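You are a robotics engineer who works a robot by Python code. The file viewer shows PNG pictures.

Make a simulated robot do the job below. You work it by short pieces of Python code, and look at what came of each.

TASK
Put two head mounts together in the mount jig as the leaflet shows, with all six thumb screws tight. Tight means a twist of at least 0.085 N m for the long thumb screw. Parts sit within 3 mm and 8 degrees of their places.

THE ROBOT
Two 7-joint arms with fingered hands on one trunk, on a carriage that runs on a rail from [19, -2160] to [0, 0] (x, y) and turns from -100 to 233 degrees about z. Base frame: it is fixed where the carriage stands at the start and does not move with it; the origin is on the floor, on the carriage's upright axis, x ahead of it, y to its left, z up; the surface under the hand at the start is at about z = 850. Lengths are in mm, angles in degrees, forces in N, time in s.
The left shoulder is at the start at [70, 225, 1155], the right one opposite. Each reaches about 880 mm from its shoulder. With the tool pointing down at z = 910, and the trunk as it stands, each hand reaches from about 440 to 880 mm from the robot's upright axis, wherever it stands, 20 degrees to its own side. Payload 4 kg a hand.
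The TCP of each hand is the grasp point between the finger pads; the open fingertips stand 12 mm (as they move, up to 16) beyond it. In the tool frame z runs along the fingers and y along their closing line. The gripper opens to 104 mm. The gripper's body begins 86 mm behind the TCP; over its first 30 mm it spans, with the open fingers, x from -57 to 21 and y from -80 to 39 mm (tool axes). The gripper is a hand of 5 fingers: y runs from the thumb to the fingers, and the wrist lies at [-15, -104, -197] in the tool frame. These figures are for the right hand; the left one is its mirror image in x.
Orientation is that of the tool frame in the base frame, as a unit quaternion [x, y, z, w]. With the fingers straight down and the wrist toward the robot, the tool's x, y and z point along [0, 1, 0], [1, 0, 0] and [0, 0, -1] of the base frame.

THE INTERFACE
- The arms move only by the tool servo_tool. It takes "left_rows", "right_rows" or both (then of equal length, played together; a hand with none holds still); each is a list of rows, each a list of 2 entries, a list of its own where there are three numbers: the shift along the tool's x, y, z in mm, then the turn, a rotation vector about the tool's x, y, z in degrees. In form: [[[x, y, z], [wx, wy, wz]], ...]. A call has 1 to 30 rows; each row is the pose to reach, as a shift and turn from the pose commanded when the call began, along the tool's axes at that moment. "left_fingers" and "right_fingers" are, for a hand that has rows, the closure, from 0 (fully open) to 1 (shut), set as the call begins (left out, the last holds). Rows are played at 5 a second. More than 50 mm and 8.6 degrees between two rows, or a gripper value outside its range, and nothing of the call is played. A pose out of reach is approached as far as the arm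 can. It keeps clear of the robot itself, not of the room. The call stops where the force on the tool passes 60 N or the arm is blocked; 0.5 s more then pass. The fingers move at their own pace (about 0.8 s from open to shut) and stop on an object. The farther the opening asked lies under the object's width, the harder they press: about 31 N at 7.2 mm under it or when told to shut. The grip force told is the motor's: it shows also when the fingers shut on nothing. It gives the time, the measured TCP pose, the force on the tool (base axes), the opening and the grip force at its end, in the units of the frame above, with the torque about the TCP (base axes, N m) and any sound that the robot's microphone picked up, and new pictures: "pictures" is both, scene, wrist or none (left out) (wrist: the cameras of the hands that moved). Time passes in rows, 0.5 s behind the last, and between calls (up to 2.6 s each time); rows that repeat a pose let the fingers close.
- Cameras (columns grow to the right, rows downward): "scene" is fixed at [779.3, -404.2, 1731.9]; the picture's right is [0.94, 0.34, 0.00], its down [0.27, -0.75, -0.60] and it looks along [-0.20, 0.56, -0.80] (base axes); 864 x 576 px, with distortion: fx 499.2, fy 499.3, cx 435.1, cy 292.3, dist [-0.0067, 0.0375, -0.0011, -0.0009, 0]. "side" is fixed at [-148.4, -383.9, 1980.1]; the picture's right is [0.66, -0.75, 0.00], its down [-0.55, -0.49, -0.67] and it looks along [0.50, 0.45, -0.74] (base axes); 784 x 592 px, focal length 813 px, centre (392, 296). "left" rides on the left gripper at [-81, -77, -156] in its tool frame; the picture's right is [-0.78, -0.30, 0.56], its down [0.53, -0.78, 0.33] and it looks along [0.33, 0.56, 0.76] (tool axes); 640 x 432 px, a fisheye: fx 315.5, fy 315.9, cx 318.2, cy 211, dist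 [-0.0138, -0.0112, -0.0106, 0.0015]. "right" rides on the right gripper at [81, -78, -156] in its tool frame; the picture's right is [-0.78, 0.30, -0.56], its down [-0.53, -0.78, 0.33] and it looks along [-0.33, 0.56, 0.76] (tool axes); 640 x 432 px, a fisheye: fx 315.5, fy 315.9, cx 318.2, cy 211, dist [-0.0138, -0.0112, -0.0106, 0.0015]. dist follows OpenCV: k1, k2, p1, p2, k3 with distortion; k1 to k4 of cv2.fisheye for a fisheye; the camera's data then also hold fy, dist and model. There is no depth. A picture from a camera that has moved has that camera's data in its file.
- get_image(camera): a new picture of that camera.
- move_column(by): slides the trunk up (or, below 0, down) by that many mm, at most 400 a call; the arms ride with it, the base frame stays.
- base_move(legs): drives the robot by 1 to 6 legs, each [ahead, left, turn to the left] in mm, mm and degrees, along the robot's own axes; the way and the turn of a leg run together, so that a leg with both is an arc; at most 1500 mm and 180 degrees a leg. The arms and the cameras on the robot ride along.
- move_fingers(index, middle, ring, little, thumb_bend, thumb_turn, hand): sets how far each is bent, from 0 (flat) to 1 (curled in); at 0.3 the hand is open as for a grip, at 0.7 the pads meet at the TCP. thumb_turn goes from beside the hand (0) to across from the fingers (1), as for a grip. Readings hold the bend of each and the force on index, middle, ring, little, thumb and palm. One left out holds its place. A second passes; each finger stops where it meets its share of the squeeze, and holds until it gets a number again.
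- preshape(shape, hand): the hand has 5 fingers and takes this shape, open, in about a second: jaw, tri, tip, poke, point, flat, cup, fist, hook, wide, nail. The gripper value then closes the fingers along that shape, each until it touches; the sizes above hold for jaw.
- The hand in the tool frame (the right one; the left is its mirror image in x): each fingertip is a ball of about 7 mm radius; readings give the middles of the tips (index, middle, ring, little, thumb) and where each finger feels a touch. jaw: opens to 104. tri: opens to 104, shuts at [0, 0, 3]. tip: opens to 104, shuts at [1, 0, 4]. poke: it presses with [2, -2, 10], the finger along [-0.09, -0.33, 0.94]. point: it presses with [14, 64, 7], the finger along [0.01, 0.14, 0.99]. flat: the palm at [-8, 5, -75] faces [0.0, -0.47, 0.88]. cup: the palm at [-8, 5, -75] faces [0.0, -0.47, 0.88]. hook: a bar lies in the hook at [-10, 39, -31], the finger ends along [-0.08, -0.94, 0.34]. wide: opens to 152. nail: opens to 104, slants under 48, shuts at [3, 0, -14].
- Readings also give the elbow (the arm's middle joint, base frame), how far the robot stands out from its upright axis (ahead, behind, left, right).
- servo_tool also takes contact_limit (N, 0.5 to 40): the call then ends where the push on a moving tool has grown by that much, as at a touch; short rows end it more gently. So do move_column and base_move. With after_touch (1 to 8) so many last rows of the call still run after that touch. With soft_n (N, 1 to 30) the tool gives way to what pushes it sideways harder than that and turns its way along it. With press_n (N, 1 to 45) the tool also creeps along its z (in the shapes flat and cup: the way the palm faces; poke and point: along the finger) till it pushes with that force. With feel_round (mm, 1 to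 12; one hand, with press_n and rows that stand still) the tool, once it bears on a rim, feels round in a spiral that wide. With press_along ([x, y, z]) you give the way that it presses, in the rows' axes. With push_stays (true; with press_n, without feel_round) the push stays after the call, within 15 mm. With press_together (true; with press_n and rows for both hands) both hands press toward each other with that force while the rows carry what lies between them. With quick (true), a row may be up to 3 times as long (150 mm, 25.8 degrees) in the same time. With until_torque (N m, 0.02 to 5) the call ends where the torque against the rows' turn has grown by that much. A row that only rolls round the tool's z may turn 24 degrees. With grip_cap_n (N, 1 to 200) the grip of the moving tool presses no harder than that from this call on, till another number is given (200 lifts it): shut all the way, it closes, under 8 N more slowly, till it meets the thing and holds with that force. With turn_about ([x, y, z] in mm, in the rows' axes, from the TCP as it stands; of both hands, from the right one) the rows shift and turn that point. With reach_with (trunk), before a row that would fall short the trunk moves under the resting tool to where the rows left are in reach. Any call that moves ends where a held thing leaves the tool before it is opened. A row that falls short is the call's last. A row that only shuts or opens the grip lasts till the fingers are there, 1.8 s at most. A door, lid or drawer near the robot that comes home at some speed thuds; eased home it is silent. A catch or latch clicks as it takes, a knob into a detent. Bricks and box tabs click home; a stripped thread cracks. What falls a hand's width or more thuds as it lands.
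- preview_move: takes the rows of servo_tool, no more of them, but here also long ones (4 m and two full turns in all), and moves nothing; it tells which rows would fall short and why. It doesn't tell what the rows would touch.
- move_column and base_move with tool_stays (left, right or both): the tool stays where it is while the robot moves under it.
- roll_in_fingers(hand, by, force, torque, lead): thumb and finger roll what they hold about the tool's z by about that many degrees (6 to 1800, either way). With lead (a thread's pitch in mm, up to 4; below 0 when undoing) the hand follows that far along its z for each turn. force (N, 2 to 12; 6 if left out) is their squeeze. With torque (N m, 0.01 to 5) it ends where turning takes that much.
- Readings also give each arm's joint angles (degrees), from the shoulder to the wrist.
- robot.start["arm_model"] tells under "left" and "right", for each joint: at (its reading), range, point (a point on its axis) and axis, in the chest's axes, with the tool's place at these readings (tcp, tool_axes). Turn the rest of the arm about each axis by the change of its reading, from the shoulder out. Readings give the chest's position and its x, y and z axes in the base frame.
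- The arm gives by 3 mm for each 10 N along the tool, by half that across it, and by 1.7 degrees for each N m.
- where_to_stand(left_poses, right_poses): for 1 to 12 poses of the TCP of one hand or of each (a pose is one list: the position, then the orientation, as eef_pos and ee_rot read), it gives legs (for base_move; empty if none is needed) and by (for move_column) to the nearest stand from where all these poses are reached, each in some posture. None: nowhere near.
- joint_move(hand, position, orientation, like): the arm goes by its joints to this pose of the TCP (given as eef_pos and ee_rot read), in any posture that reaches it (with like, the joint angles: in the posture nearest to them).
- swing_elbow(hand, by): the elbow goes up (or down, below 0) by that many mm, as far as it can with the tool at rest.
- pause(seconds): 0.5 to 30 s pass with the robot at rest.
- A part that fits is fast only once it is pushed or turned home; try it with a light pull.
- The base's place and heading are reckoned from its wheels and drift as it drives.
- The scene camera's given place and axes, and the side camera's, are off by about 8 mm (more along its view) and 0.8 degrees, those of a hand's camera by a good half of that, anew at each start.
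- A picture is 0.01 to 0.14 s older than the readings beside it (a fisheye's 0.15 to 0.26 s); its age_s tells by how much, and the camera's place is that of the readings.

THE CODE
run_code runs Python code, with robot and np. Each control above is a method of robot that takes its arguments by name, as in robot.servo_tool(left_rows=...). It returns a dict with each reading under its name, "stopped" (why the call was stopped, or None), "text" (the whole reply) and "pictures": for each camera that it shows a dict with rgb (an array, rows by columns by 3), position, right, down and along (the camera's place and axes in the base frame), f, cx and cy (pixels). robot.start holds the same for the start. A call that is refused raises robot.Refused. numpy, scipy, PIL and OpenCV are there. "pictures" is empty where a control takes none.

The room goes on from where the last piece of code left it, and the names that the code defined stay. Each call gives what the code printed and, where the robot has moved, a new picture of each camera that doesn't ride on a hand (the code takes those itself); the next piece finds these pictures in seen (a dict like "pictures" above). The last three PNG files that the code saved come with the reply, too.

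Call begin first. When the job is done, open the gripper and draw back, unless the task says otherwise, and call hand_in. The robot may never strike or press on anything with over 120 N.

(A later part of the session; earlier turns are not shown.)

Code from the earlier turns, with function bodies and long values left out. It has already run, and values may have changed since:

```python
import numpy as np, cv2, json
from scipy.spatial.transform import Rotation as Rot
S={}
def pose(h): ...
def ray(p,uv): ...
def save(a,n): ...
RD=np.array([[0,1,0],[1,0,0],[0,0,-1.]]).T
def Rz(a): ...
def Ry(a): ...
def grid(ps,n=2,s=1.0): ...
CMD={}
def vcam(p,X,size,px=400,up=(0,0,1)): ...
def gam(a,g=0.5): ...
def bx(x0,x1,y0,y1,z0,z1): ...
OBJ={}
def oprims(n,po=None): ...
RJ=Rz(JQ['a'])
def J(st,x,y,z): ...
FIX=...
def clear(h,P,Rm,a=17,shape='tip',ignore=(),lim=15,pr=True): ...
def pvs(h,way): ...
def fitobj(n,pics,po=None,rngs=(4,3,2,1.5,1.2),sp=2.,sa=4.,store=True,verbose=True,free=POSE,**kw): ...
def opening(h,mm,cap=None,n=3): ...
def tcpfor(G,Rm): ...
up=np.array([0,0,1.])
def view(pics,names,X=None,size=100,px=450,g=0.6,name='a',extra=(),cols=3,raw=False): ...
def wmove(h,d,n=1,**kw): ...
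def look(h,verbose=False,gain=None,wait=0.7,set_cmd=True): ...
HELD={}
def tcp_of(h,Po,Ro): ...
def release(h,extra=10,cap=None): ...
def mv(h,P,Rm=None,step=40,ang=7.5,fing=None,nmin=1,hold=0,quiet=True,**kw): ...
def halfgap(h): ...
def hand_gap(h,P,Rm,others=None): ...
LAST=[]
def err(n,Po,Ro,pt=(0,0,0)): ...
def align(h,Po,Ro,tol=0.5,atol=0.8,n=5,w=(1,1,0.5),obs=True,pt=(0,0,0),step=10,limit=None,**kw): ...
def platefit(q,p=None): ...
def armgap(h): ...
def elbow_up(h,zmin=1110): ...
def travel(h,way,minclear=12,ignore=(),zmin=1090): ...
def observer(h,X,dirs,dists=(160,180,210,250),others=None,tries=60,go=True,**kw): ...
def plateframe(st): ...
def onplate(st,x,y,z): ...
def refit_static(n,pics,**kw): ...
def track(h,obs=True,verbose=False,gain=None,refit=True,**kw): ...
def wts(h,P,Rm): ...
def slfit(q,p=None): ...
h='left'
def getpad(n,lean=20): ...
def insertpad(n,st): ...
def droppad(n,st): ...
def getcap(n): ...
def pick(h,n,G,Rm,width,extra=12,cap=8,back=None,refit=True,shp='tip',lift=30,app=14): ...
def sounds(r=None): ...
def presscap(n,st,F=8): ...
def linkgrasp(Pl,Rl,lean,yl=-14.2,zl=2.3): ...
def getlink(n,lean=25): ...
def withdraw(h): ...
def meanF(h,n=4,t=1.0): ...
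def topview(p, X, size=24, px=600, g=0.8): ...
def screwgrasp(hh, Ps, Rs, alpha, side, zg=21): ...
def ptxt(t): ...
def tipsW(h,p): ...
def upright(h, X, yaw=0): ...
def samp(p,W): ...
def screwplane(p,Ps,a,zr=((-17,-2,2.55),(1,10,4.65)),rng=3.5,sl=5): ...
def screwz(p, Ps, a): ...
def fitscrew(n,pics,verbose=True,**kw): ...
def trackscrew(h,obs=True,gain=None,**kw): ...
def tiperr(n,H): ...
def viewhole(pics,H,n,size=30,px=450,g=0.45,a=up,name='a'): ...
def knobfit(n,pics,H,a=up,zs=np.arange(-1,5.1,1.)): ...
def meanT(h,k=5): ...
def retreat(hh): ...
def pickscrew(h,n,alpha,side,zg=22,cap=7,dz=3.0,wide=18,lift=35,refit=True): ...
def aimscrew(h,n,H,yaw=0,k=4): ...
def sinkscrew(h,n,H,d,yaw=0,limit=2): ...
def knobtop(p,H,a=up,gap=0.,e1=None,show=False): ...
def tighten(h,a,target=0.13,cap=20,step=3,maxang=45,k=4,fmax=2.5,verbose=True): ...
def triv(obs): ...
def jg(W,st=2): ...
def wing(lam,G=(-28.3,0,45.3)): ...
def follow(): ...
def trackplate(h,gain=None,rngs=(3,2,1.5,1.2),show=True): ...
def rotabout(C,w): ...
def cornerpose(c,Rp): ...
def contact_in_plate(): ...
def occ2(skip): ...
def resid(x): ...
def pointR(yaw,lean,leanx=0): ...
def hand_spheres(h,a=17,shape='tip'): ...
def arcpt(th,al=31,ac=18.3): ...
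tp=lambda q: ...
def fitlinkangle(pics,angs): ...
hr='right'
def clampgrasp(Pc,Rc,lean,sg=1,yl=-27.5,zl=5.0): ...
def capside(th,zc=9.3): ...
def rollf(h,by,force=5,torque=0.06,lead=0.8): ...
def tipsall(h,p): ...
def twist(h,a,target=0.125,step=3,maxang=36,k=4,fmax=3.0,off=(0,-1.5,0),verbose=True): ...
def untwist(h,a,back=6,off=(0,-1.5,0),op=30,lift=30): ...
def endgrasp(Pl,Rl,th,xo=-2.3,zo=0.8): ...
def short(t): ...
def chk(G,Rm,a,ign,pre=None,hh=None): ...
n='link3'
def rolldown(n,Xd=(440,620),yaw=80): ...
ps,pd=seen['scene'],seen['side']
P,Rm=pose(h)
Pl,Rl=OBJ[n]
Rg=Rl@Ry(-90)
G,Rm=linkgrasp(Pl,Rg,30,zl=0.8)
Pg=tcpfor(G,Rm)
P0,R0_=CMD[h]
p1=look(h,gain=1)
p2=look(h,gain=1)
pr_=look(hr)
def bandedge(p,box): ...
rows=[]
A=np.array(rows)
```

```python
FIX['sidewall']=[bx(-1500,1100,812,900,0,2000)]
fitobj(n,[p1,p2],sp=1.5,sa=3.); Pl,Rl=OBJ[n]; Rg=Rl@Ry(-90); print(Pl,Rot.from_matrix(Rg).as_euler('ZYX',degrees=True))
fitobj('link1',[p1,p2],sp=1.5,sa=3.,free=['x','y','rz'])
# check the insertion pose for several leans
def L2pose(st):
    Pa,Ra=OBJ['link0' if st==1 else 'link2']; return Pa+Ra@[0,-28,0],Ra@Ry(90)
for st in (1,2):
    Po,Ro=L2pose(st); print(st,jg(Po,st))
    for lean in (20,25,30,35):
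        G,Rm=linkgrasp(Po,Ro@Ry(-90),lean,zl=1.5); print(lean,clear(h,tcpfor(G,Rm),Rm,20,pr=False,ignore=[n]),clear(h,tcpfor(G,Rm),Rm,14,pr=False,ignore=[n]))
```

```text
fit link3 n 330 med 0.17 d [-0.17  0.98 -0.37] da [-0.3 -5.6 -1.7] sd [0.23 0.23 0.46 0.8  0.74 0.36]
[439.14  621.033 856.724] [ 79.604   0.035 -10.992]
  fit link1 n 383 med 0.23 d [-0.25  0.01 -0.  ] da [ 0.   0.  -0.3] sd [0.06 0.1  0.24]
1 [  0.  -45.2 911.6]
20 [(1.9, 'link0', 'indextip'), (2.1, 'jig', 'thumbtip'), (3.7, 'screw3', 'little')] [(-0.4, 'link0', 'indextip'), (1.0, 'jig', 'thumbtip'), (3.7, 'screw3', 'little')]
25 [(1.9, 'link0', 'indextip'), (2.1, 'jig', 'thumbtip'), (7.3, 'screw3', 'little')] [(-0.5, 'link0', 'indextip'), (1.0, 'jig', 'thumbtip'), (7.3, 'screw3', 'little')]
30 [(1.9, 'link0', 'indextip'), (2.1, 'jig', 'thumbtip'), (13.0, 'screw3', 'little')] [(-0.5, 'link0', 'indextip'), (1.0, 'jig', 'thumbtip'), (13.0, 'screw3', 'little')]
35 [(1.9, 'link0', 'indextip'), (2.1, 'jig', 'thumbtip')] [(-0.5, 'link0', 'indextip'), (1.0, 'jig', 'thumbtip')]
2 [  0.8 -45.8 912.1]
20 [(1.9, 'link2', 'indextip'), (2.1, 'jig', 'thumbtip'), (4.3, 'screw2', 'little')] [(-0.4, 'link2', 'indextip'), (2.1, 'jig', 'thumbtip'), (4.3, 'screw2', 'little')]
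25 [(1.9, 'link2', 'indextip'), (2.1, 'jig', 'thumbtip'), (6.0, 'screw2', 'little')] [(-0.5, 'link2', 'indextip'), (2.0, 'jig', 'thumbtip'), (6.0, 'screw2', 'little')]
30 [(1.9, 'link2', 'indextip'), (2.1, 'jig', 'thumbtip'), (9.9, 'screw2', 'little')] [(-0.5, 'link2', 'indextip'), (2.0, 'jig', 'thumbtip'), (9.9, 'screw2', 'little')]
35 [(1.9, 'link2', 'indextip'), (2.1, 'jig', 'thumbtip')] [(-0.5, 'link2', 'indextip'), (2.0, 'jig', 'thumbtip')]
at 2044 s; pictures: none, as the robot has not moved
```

```python
def getlink2(n,lean=30):
    Pl,Rl=OBJ[n]; G,Rm=linkgrasp(Pl,Rl@Ry(-90),lean,yl=-17.3,zl=2.0)
    return pick(h,n,G,Rm,15,extra=11,cap=8,app=16,lift=35,back=up)
p=getlink2(n); print(HELD[h][1],Rot.from_matrix(HELD[h][2]).as_rotvec(degrees=True),S[h+'_touch'])
view([p],[n],size=80,px=450,raw=True,cols=2)
Po,Ro=L2pose(2); P2,R2=tcp_of(h,Po,Ro); print(hand_gap(h,P2,R2),hand_gap(h,P2+40*up,R2),pvs(h,[(CMD[h][0]*[1,1,0]+[0,0,1050],CMD[h][1]),(P2*[1,1,0]+[0,0,1050],R2),(P2,R2)]))
```

```text
clear [(4.2, 'table', 'indextip')]
  fine 2 e [ 0.08 -0.03 -0.01] ea [ 0.11 -0.14 -0.13] nm 655
  fit link3 n 297 med 0.13 d [-0.08  0.04  0.  ] da [ 0.   0.  -0.3] sd [0.1  0.06 0.28]
  at grasp e [0.73 0.52 0.29]
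  fine 3 e [ 0.2  -0.74 -0.58] ea [ 0.13 -0.17  0.36] nm 599
  grip open 10.8 force 8.2 ff [7.6, 0.1, 0.0, 0.1, 7.6, 0.0] F [-0.4, -0.5, -0.3] tips [-0.9 10.9  4.6] [ -0.1 -13.8   3.1] None
  fit link3 n 65 med 0.15 d [-0.38 -0.95 -0.37] da [ 1.5  0.1 -0.6] sd [0.54 0.53 0.63 1.98 1.58 1.28]
  open 10.9 [7.5, 0.1, 0.1, 0.0, 7.5, 0.0]
[14.582 -0.011 13.701] [-52.917 -92.011 -88.821] [[-0.3, 7.2, 4.0], None, None, None, [-1.3, -8.4, 2.9]]
9.77710433385476 34.57246792853678 ok
at 2059 s; pictures: scene, side, a.png
```

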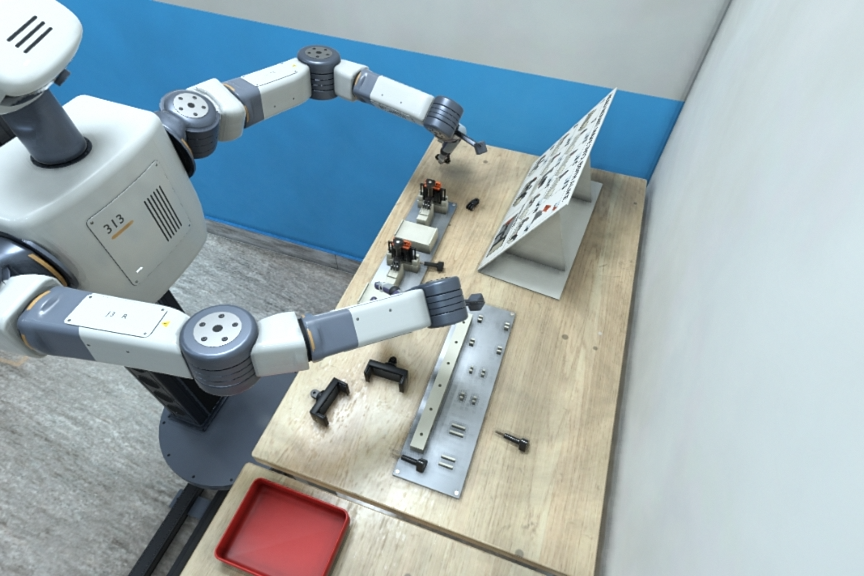

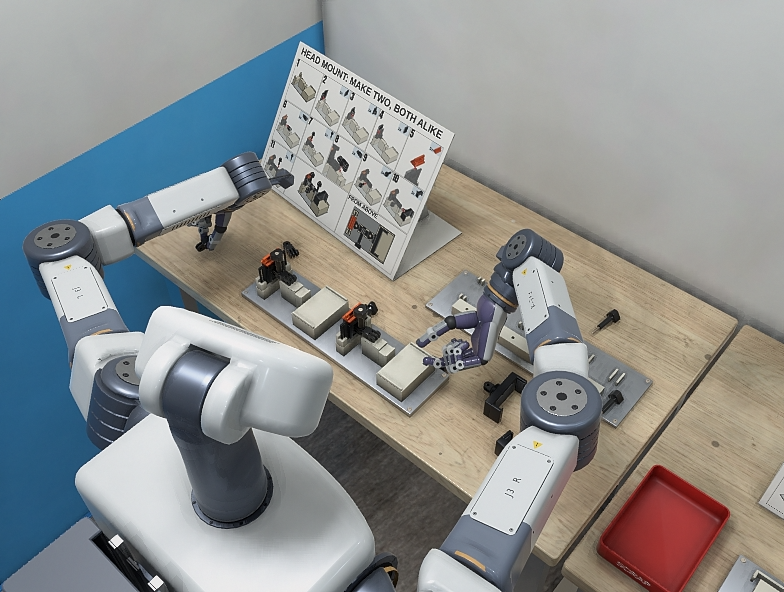

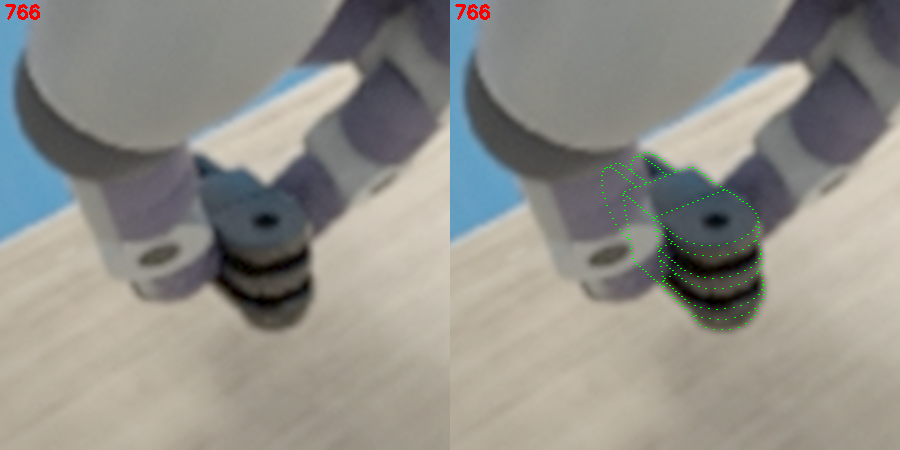

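```python
oth=[(P2,R2),(P2+40*up,R2),(P2+100*up,R2)]
w=observer(hr,Po+[0,-5,5],[[0.9,0.0,0.45],[0.9,-0.2,0.45],[0.8,-0.1,0.6],[0.95,-0.3,0.3]],dists=(170,200,230,260),others=oth,tries=80)
print(hand_gap(h,P2,R2))
pr_=look(hr); save(grid([pr_['rgb'],gam(vcam(pr_,Po,90,432)['rgb'],0.6)],2),'a')
```

```text
no observer pose
9.77710433385476
at 2060 s; pictures: scene, side, a.png
```

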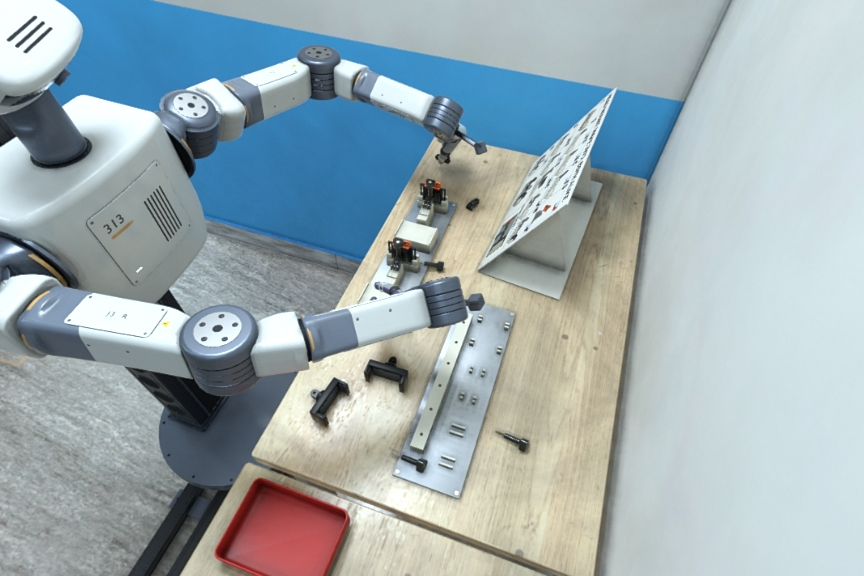

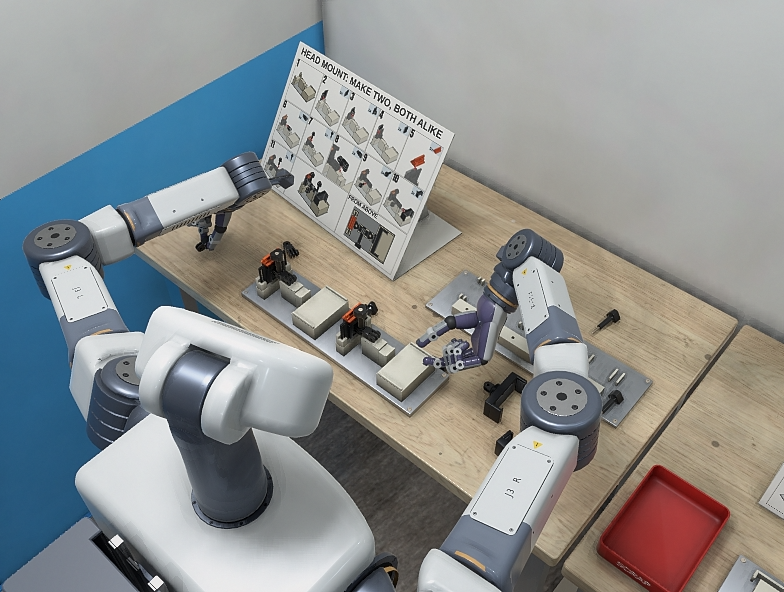

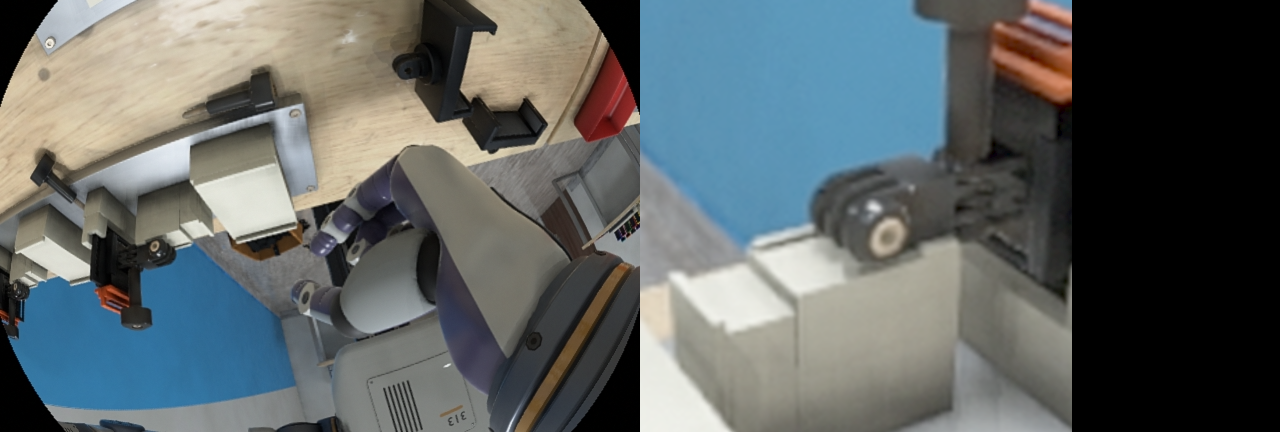

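```python
Pr,Rr=CMD[hr]
for d in ([0,-30,0],[15,-25,0],[25,-20,0],[0,-45,0],[20,-35,0]):
    print(d,round(hand_gap(hr,Pr+d,Rr,oth),1),pvs(hr,[(Pr+d,Rr)]),clear(hr,Pr+d,Rr,halfgap(hr),pr=False,lim=25))
print(Pr)
```

```text
[0, -30, 0] 37.9 ok []
[15, -25, 0] 33.7 ok []
[25, -20, 0] 31.3 ok []
[0, -45, 0] 52.1 ok []
[20, -35, 0] 43.8 ok []
[492.57  107.37  952.515]
at 2060 s; pictures: scene, side
```

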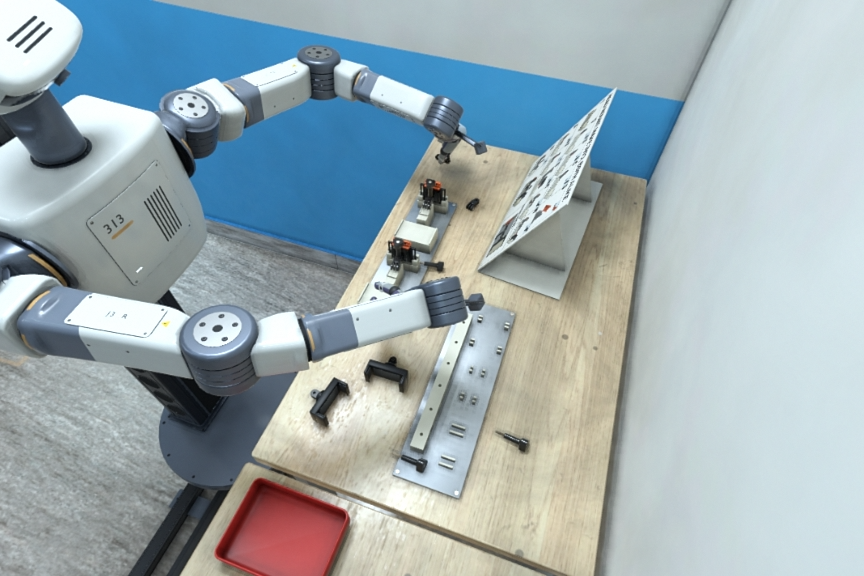

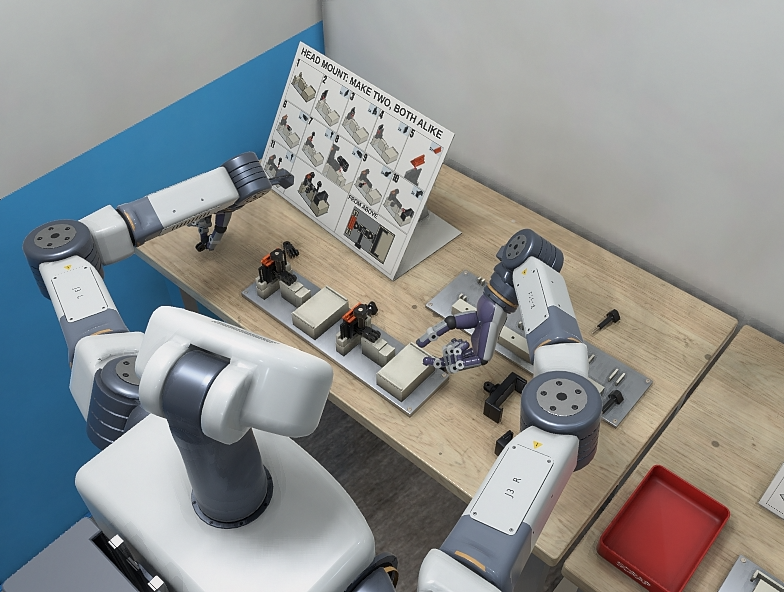

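```python
mv(hr,Pr+[15,-32,0],Rr); look(hr,gain=1)
travel(h,[(CMD[h][0]*[1,1,0]+[0,0,1030],CMD[h][1]),(np.array([480,400,1030.]),Rz(20)@R2),(P2*[1,1,0]+[0,0,1010],R2),(P2+35*up,R2)])
p=track(h,verbose=True,gain=1); refit_static('link2',LAST); print(S[h+'_finger forces'])
Po,Ro=L2pose(2); print(jg(Po),err(n,Po,Ro))
view(LAST,[n,'link2'],X=Po+[0,-5,15],size=90,px=480,raw=True,cols=2)
```

```text
at [485. 194. 952.] elbow [346.0, 418.4, 1210.4] clear (21.6, 'link2', 'indextip') arm (120, 'screw2')
  fit link3 n 109 med 0.23 d [-0.52 -0.76  0.53] da [-0.4  1.1  0.7] sd [0.16 0.14 0.17 0.68 1.26 0.7 ]
  fit link2 n 183 med 0.27 d [-0.02  0.09 -0.21] da [ 0.2 -0.9  0.4] sd [0.15 0.18 0.14 0.65 0.8  0.58]
[6.7, 0.0, 0.1, 0.0, 6.7, 0.0]
[  0.9 -45.7 911.8] (array([-0.491,  0.015, 36.047]), array([-0.599,  1.998,  0.094]))
at 2069 s; pictures: scene, side, a.png
```

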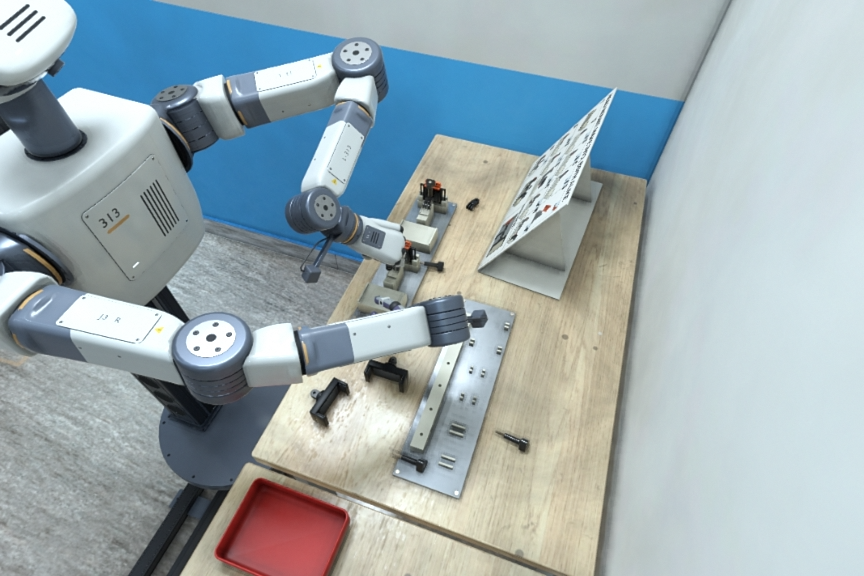

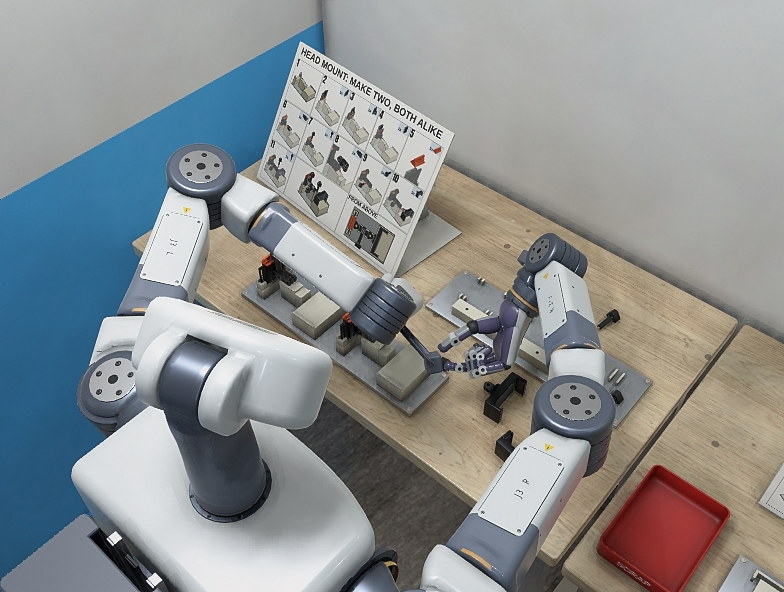

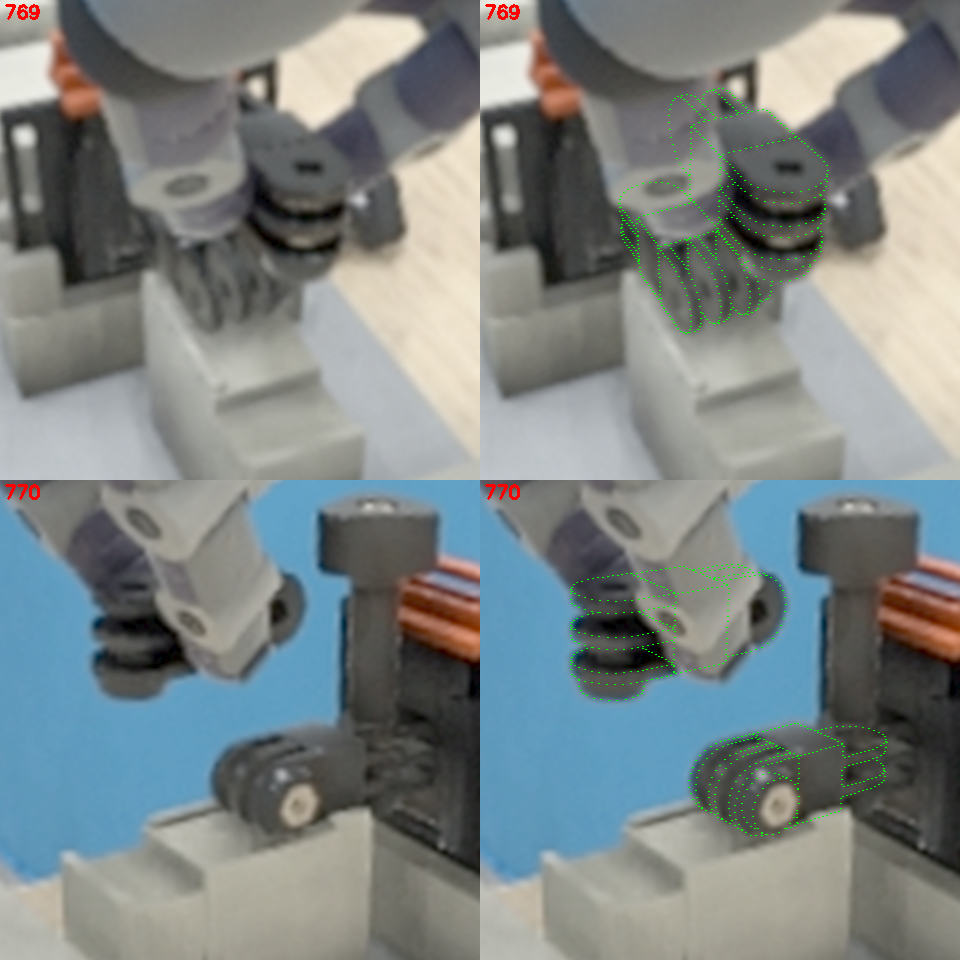

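```python
Ro=RJ@Rz(1.8)@Ry(90)
align(h,Po+[0,-0.2,24],Ro,tol=0.5,atol=1.0,n=3,verbose=True)
refit_static('link2',LAST,occ=FIX['jig']+oprims(n)); Po,_=L2pose(2); print(jg(Po))
align(h,Po+[0,-0.2,16.5],Ro,tol=0.35,atol=1.0,n=5,refit=False,obs=False)
track(h,verbose=True); print(err(n,Po,Ro))
view(LAST,[n,'link2'],X=Po+[0,-5,10],size=70,px=480,raw=True,cols=2)
```

```text
fit link3 n 126 med 0.19 d [ 0.16 -0.6  -0.09] da [-0.5 -0.4  1.7] sd [0.17 0.14 0.17 0.69 1.24 0.73]
  align 0 e [-0.56 -1.09  0.13] ea [-0.5 -0.3  1.7] F [0.1, 0.3, 0.0]
  fit link3 n 133 med 0.20 d [ 0.04 -0.09  0.14] da [0.5 0.3 0.3] sd [0.16 0.14 0.15 0.59 1.26 0.71]
  align 1 e [ 0.08 -0.26  0.25] ea [0.5 0.2 0.5] F [0.4, 0.6, -0.8]
  fit link2 n 143 med 0.19 d [ 0.01 -0.1   0.18] da [ 0.3 -0.3  0.5] sd [0.15 0.21 0.14 0.66 0.81 0.64]
[  1.  -45.8 911.9]
  align 0 e [ 0.27 -0.51  0.28] ea [0.1 0.1 0. ] F [-0.4, 0.4, 0.2]
  align 1 e [0.04 0.46 0.39] ea [0.1 0.  0. ] F [0.0, -0.7, -0.4]
  align 2 e [0.   0.42 0.35] ea [0.1 0.  0. ] F [0.3, 0.0, -0.7]
  align 3 e [ 0.    0.36 -0.69] ea [0.1 0.1 0. ] F [1.5, -0.3, 0.4]
  align 4 e [ 0.34 -0.63  0.31] ea [0.1 0.  0. ] F [0.8, -0.2, 0.6]
  fit link3 n 136 med 0.19 d [-0.19  0.07  0.12] da [ 0.3 -0.2  0.7] sd [0.15 0.13 0.16 0.61 1.21 0.71]
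(array([-0.08 , -0.755, 16.961]), array([ 0.42 , -0.129,  0.762]))
at 2080 s; pictures: scene, side, a.png
```

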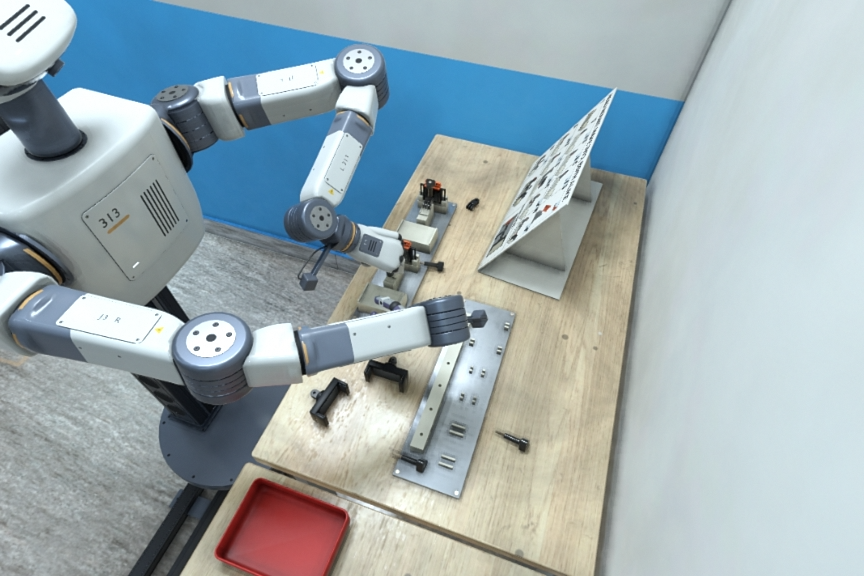

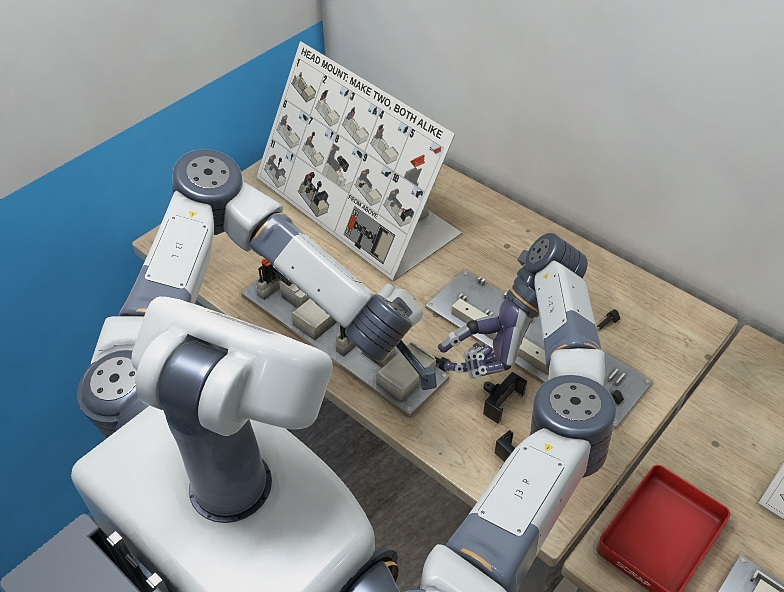

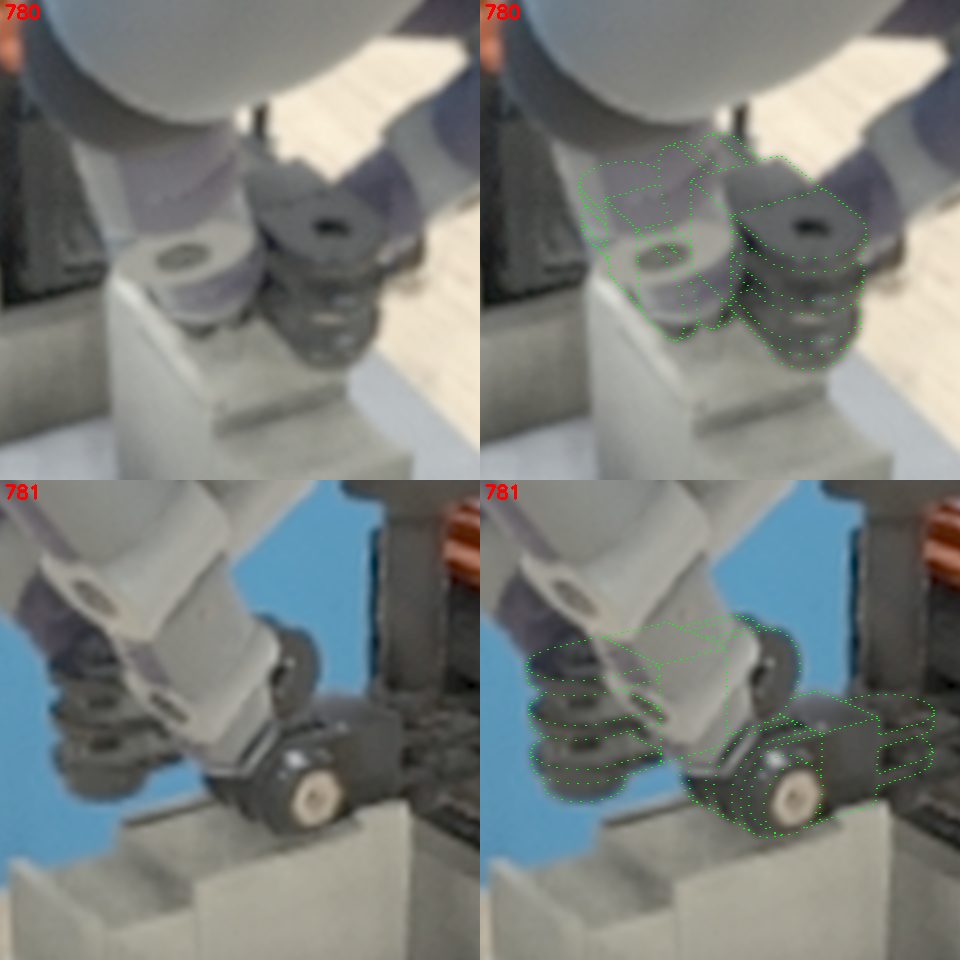

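```python
P2,R2=tcp_of(h,Po+[0,-0.3,9],Ro); r=mv(h,P2,R2,step=0.8,contact_limit=1.5)
track(h,verbose=True,gain=1 if r['stopped'] else None); print(err(n,Po,Ro),meanT(h,4),S[h+'_finger forces'])
view(LAST,[n,'link2'],X=Po+[0,-5,6],size=70,px=480,raw=True,cols=2)
```

```text
fit link3 n 130 med 0.18 d [-0.01  0.29  0.22] da [ 0.1  0.5 -0.2] sd [0.2  0.14 0.18 0.65 1.26 0.94]
(array([-0.115,  0.331,  8.877]), array([ 0.077,  0.202, -0.37 ])) (array([-0.002,  0.005,  0.   ]), array([-0.075,  0.025, -0.175])) [7.4, 0.0, 0.0, 0.0, 7.4, 0.0]
at 2086 s; pictures: scene, side, a.png
```

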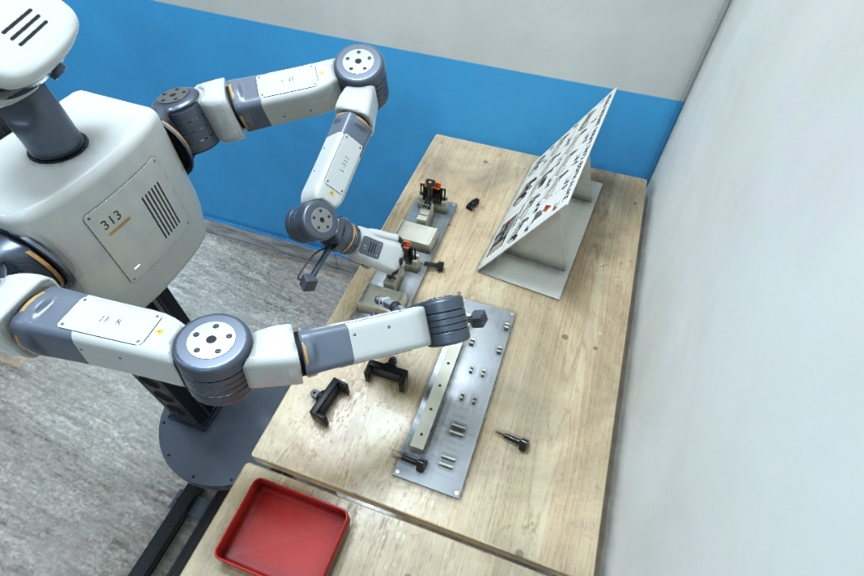

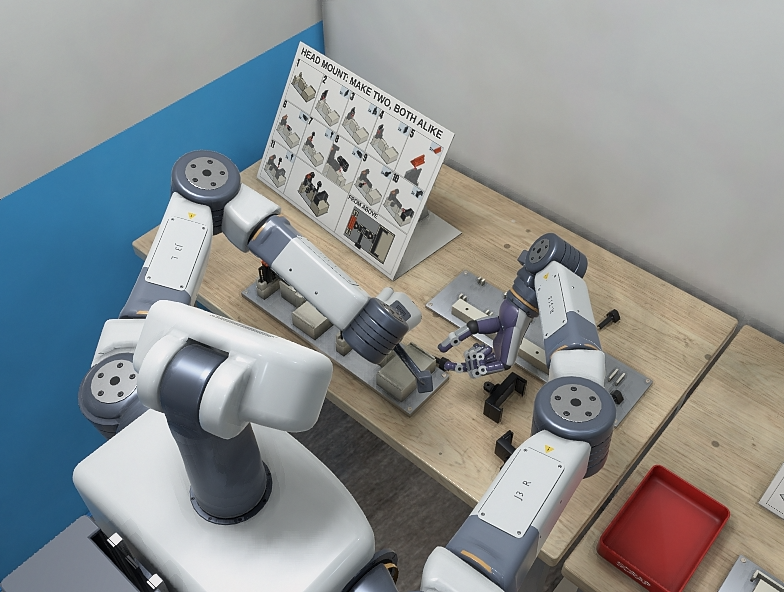

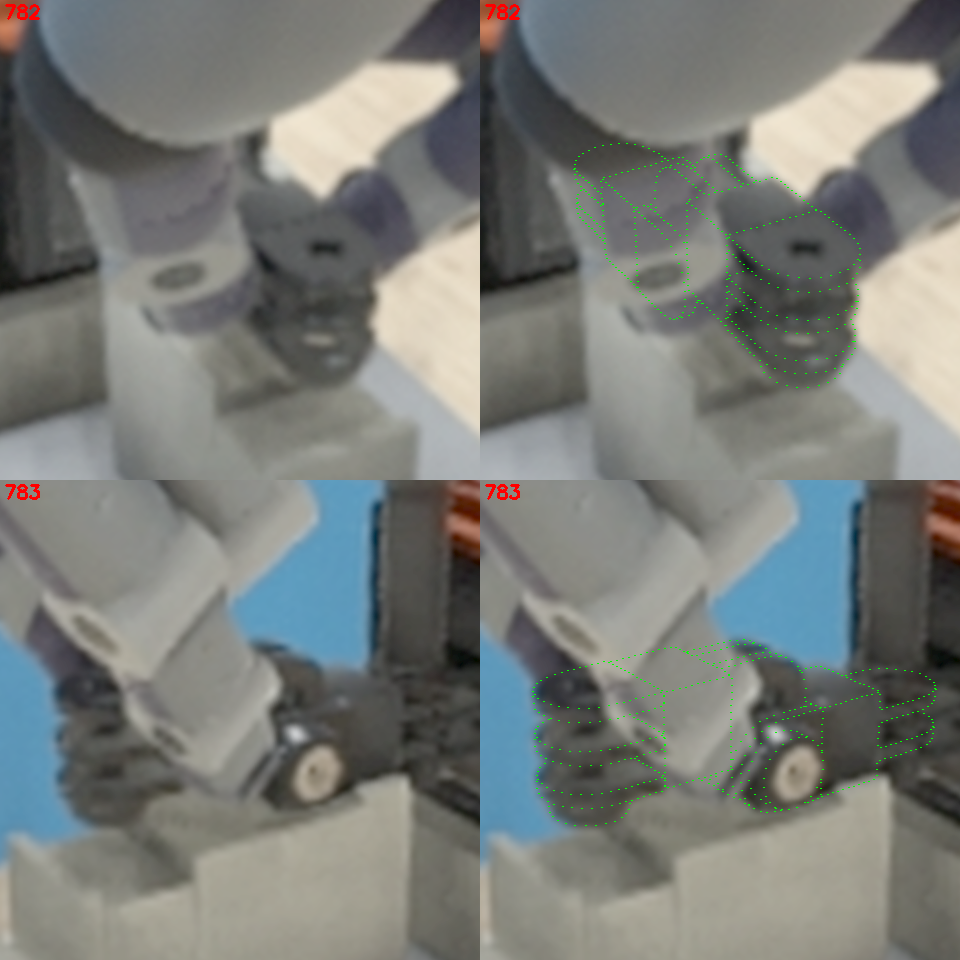

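```python
P2,R2=tcp_of(h,Po+[0,-0.1,2.0],Ro); r=mv(h,P2,R2,step=0.8,contact_limit=1.5)
track(h,verbose=True,gain=1 if r['stopped'] else None); print(err(n,Po,Ro),meanT(h,4),S[h+'_finger forces'])
if not r['stopped']:
    P2,R2=tcp_of(h,Po+[0,0.1,-1.5],Ro); r=mv(h,P2,R2,step=0.5,contact_limit=1.2)
    track(h,verbose=True,gain=1); print(err(n,Po,Ro),meanT(h,4),S[h+'_finger forces'])
view(LAST,[n,'link2'],X=Po+[0,-5,2],size=70,px=480,raw=True,cols=2)
```

```text
fit link3 n 114 med 0.19 d [0.52 0.03 0.45] da [ 0.8  1.  -1.5] sd [0.26 0.15 0.26 0.89 1.41 1.1 ]
(array([-0.021, -0.232,  2.485]), array([ 0.63 ,  1.138, -1.697])) (array([-0.01 ,  0.003,  0.013]), array([ 0.5, -0.4, -0.2])) [7.3, 0.1, 0.0, 0.1, 7.3, 0.0]
  [resync] err 2.5 mm 0.6 deg pos [485.5 195.8 916.3] F [-0.1, 1.4, 0.6] T [-0.01, 0.02, 0.02] stopped in row 8 (left hand): the force on the tool changed by as much as was asked; the commanded p
  fit link3 n 106 med 0.28 d [-1.14 -0.07  0.09] da [-0.3 -0.  -3.2] sd [0.31 0.16 0.28 0.94 1.43 1.3 ]
(array([-0.546, -0.259,  0.181]), array([-0.27 ,  0.337, -3.347])) (array([-0.005,  0.013, -0.015]), array([-0.4  ,  0.425,  1.1  ])) [6.6, 0.0, 0.0, 0.0, 6.9, 0.0]
at 2097 s; pictures: scene, side, a.png
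```

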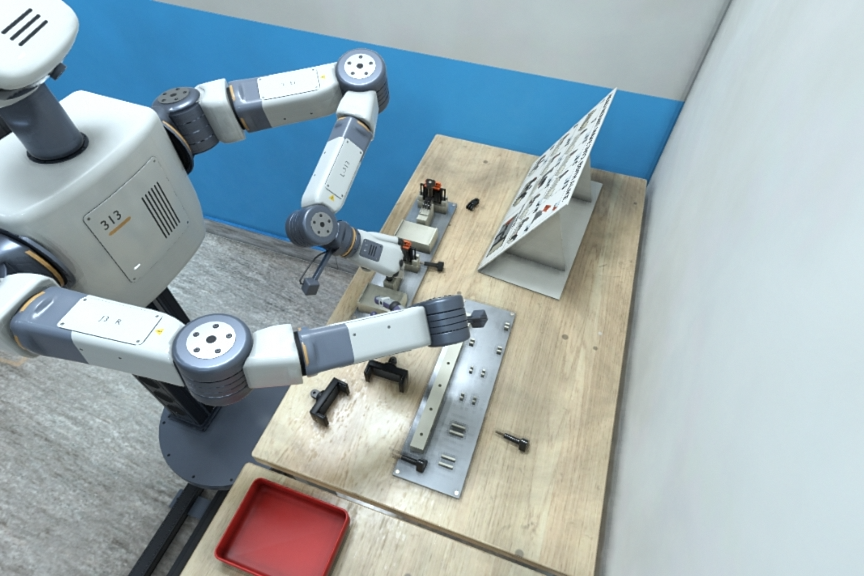

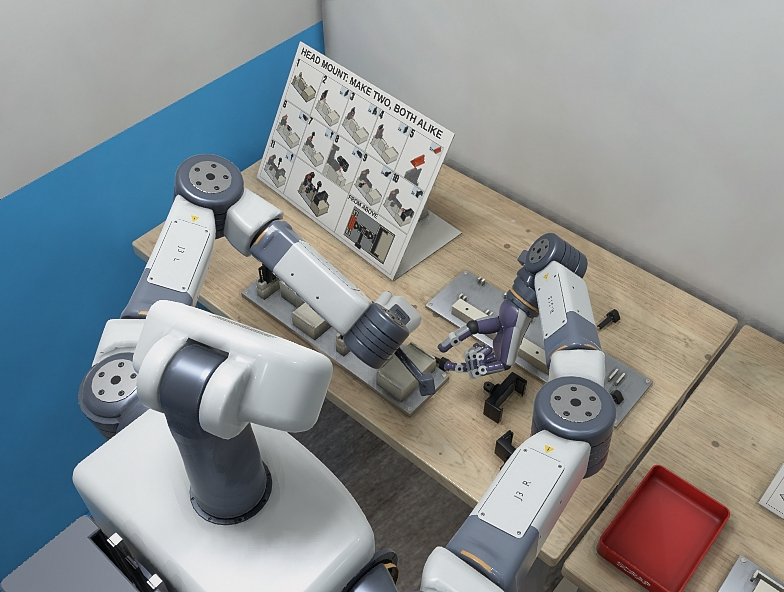

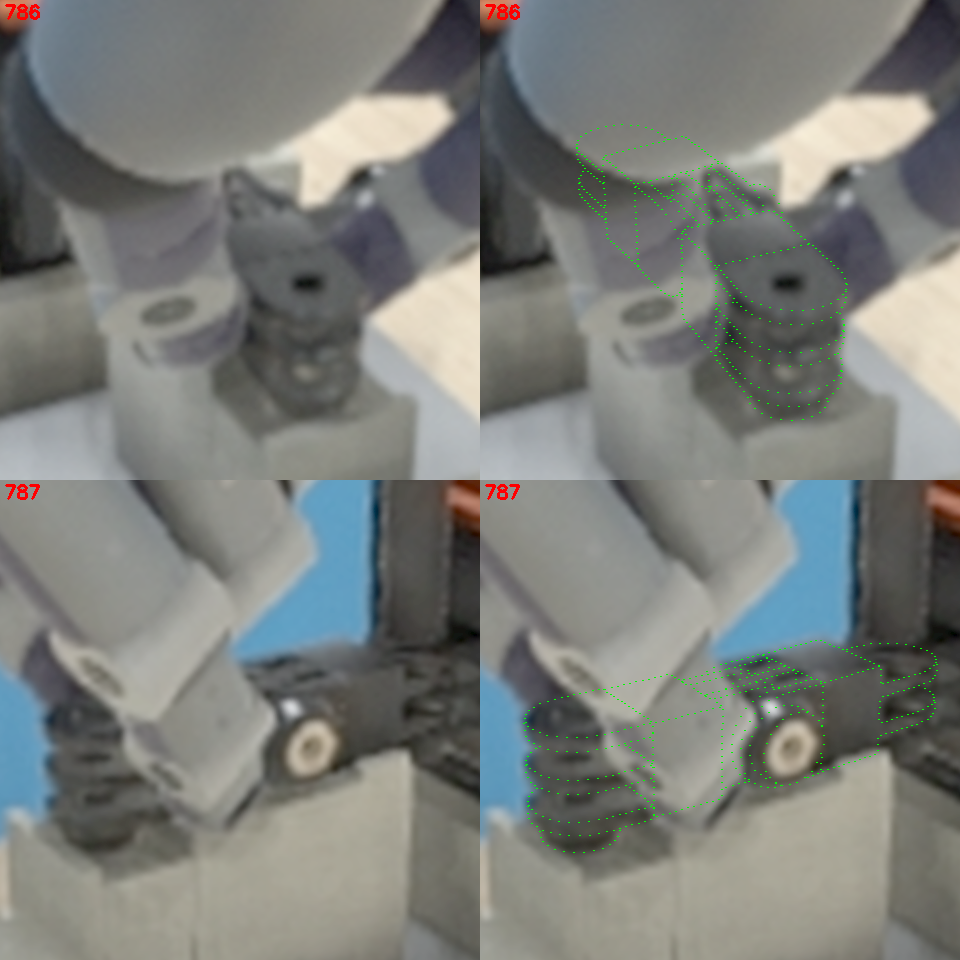

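```python
release(h,10); print(S[h+'_finger forces']); wmove(h,[0,-3,10],3); wmove(h,[0,-8,30],3); opening(h,50)
p=look(h,gain=1); pr_=look(hr)
refit_static(n,[p,pr_],occ=FIX['jig']+oprims('link2')); refit_static('link2',[p,pr_],occ=FIX['jig']+oprims(n)); Po,Ro=L2pose(2); print(jg(Po),jg(OBJ[n][0]),err(n,Po,Ro),err(n,J(2,0,-45.2,911.6),RJ@Ry(90)))
view([p,pr_],[n,'link2'],X=Po+[0,-5,2],size=70,px=480,raw=True,cols=2)
```

```text
[0.0, 0.0, 0.0, 0.1, 0.0, 0.1]
  fit link3 n 218 med 0.22 d [ 0.26  0.06 -0.21] da [ 0.2 -0.2  0.6] sd [0.13 0.13 0.11 0.5  0.73 0.64]
  fit link2 n 141 med 0.34 d [-0.47 -0.31 -0.03] da [ 0.6 -0.4 -0.9] sd [0.15 0.3  0.14 0.66 0.85 0.72]
[  0.3 -46.1 911.7] [  0.6 -46.  911.9] (array([0.261, 0.085, 0.207]), array([-0.162,  0.858, -2.817])) (array([ 0.56 , -0.819,  0.319]), array([-0.083,  0.106, -0.962]))
at 2104 s; pictures: scene, side, a.png
```

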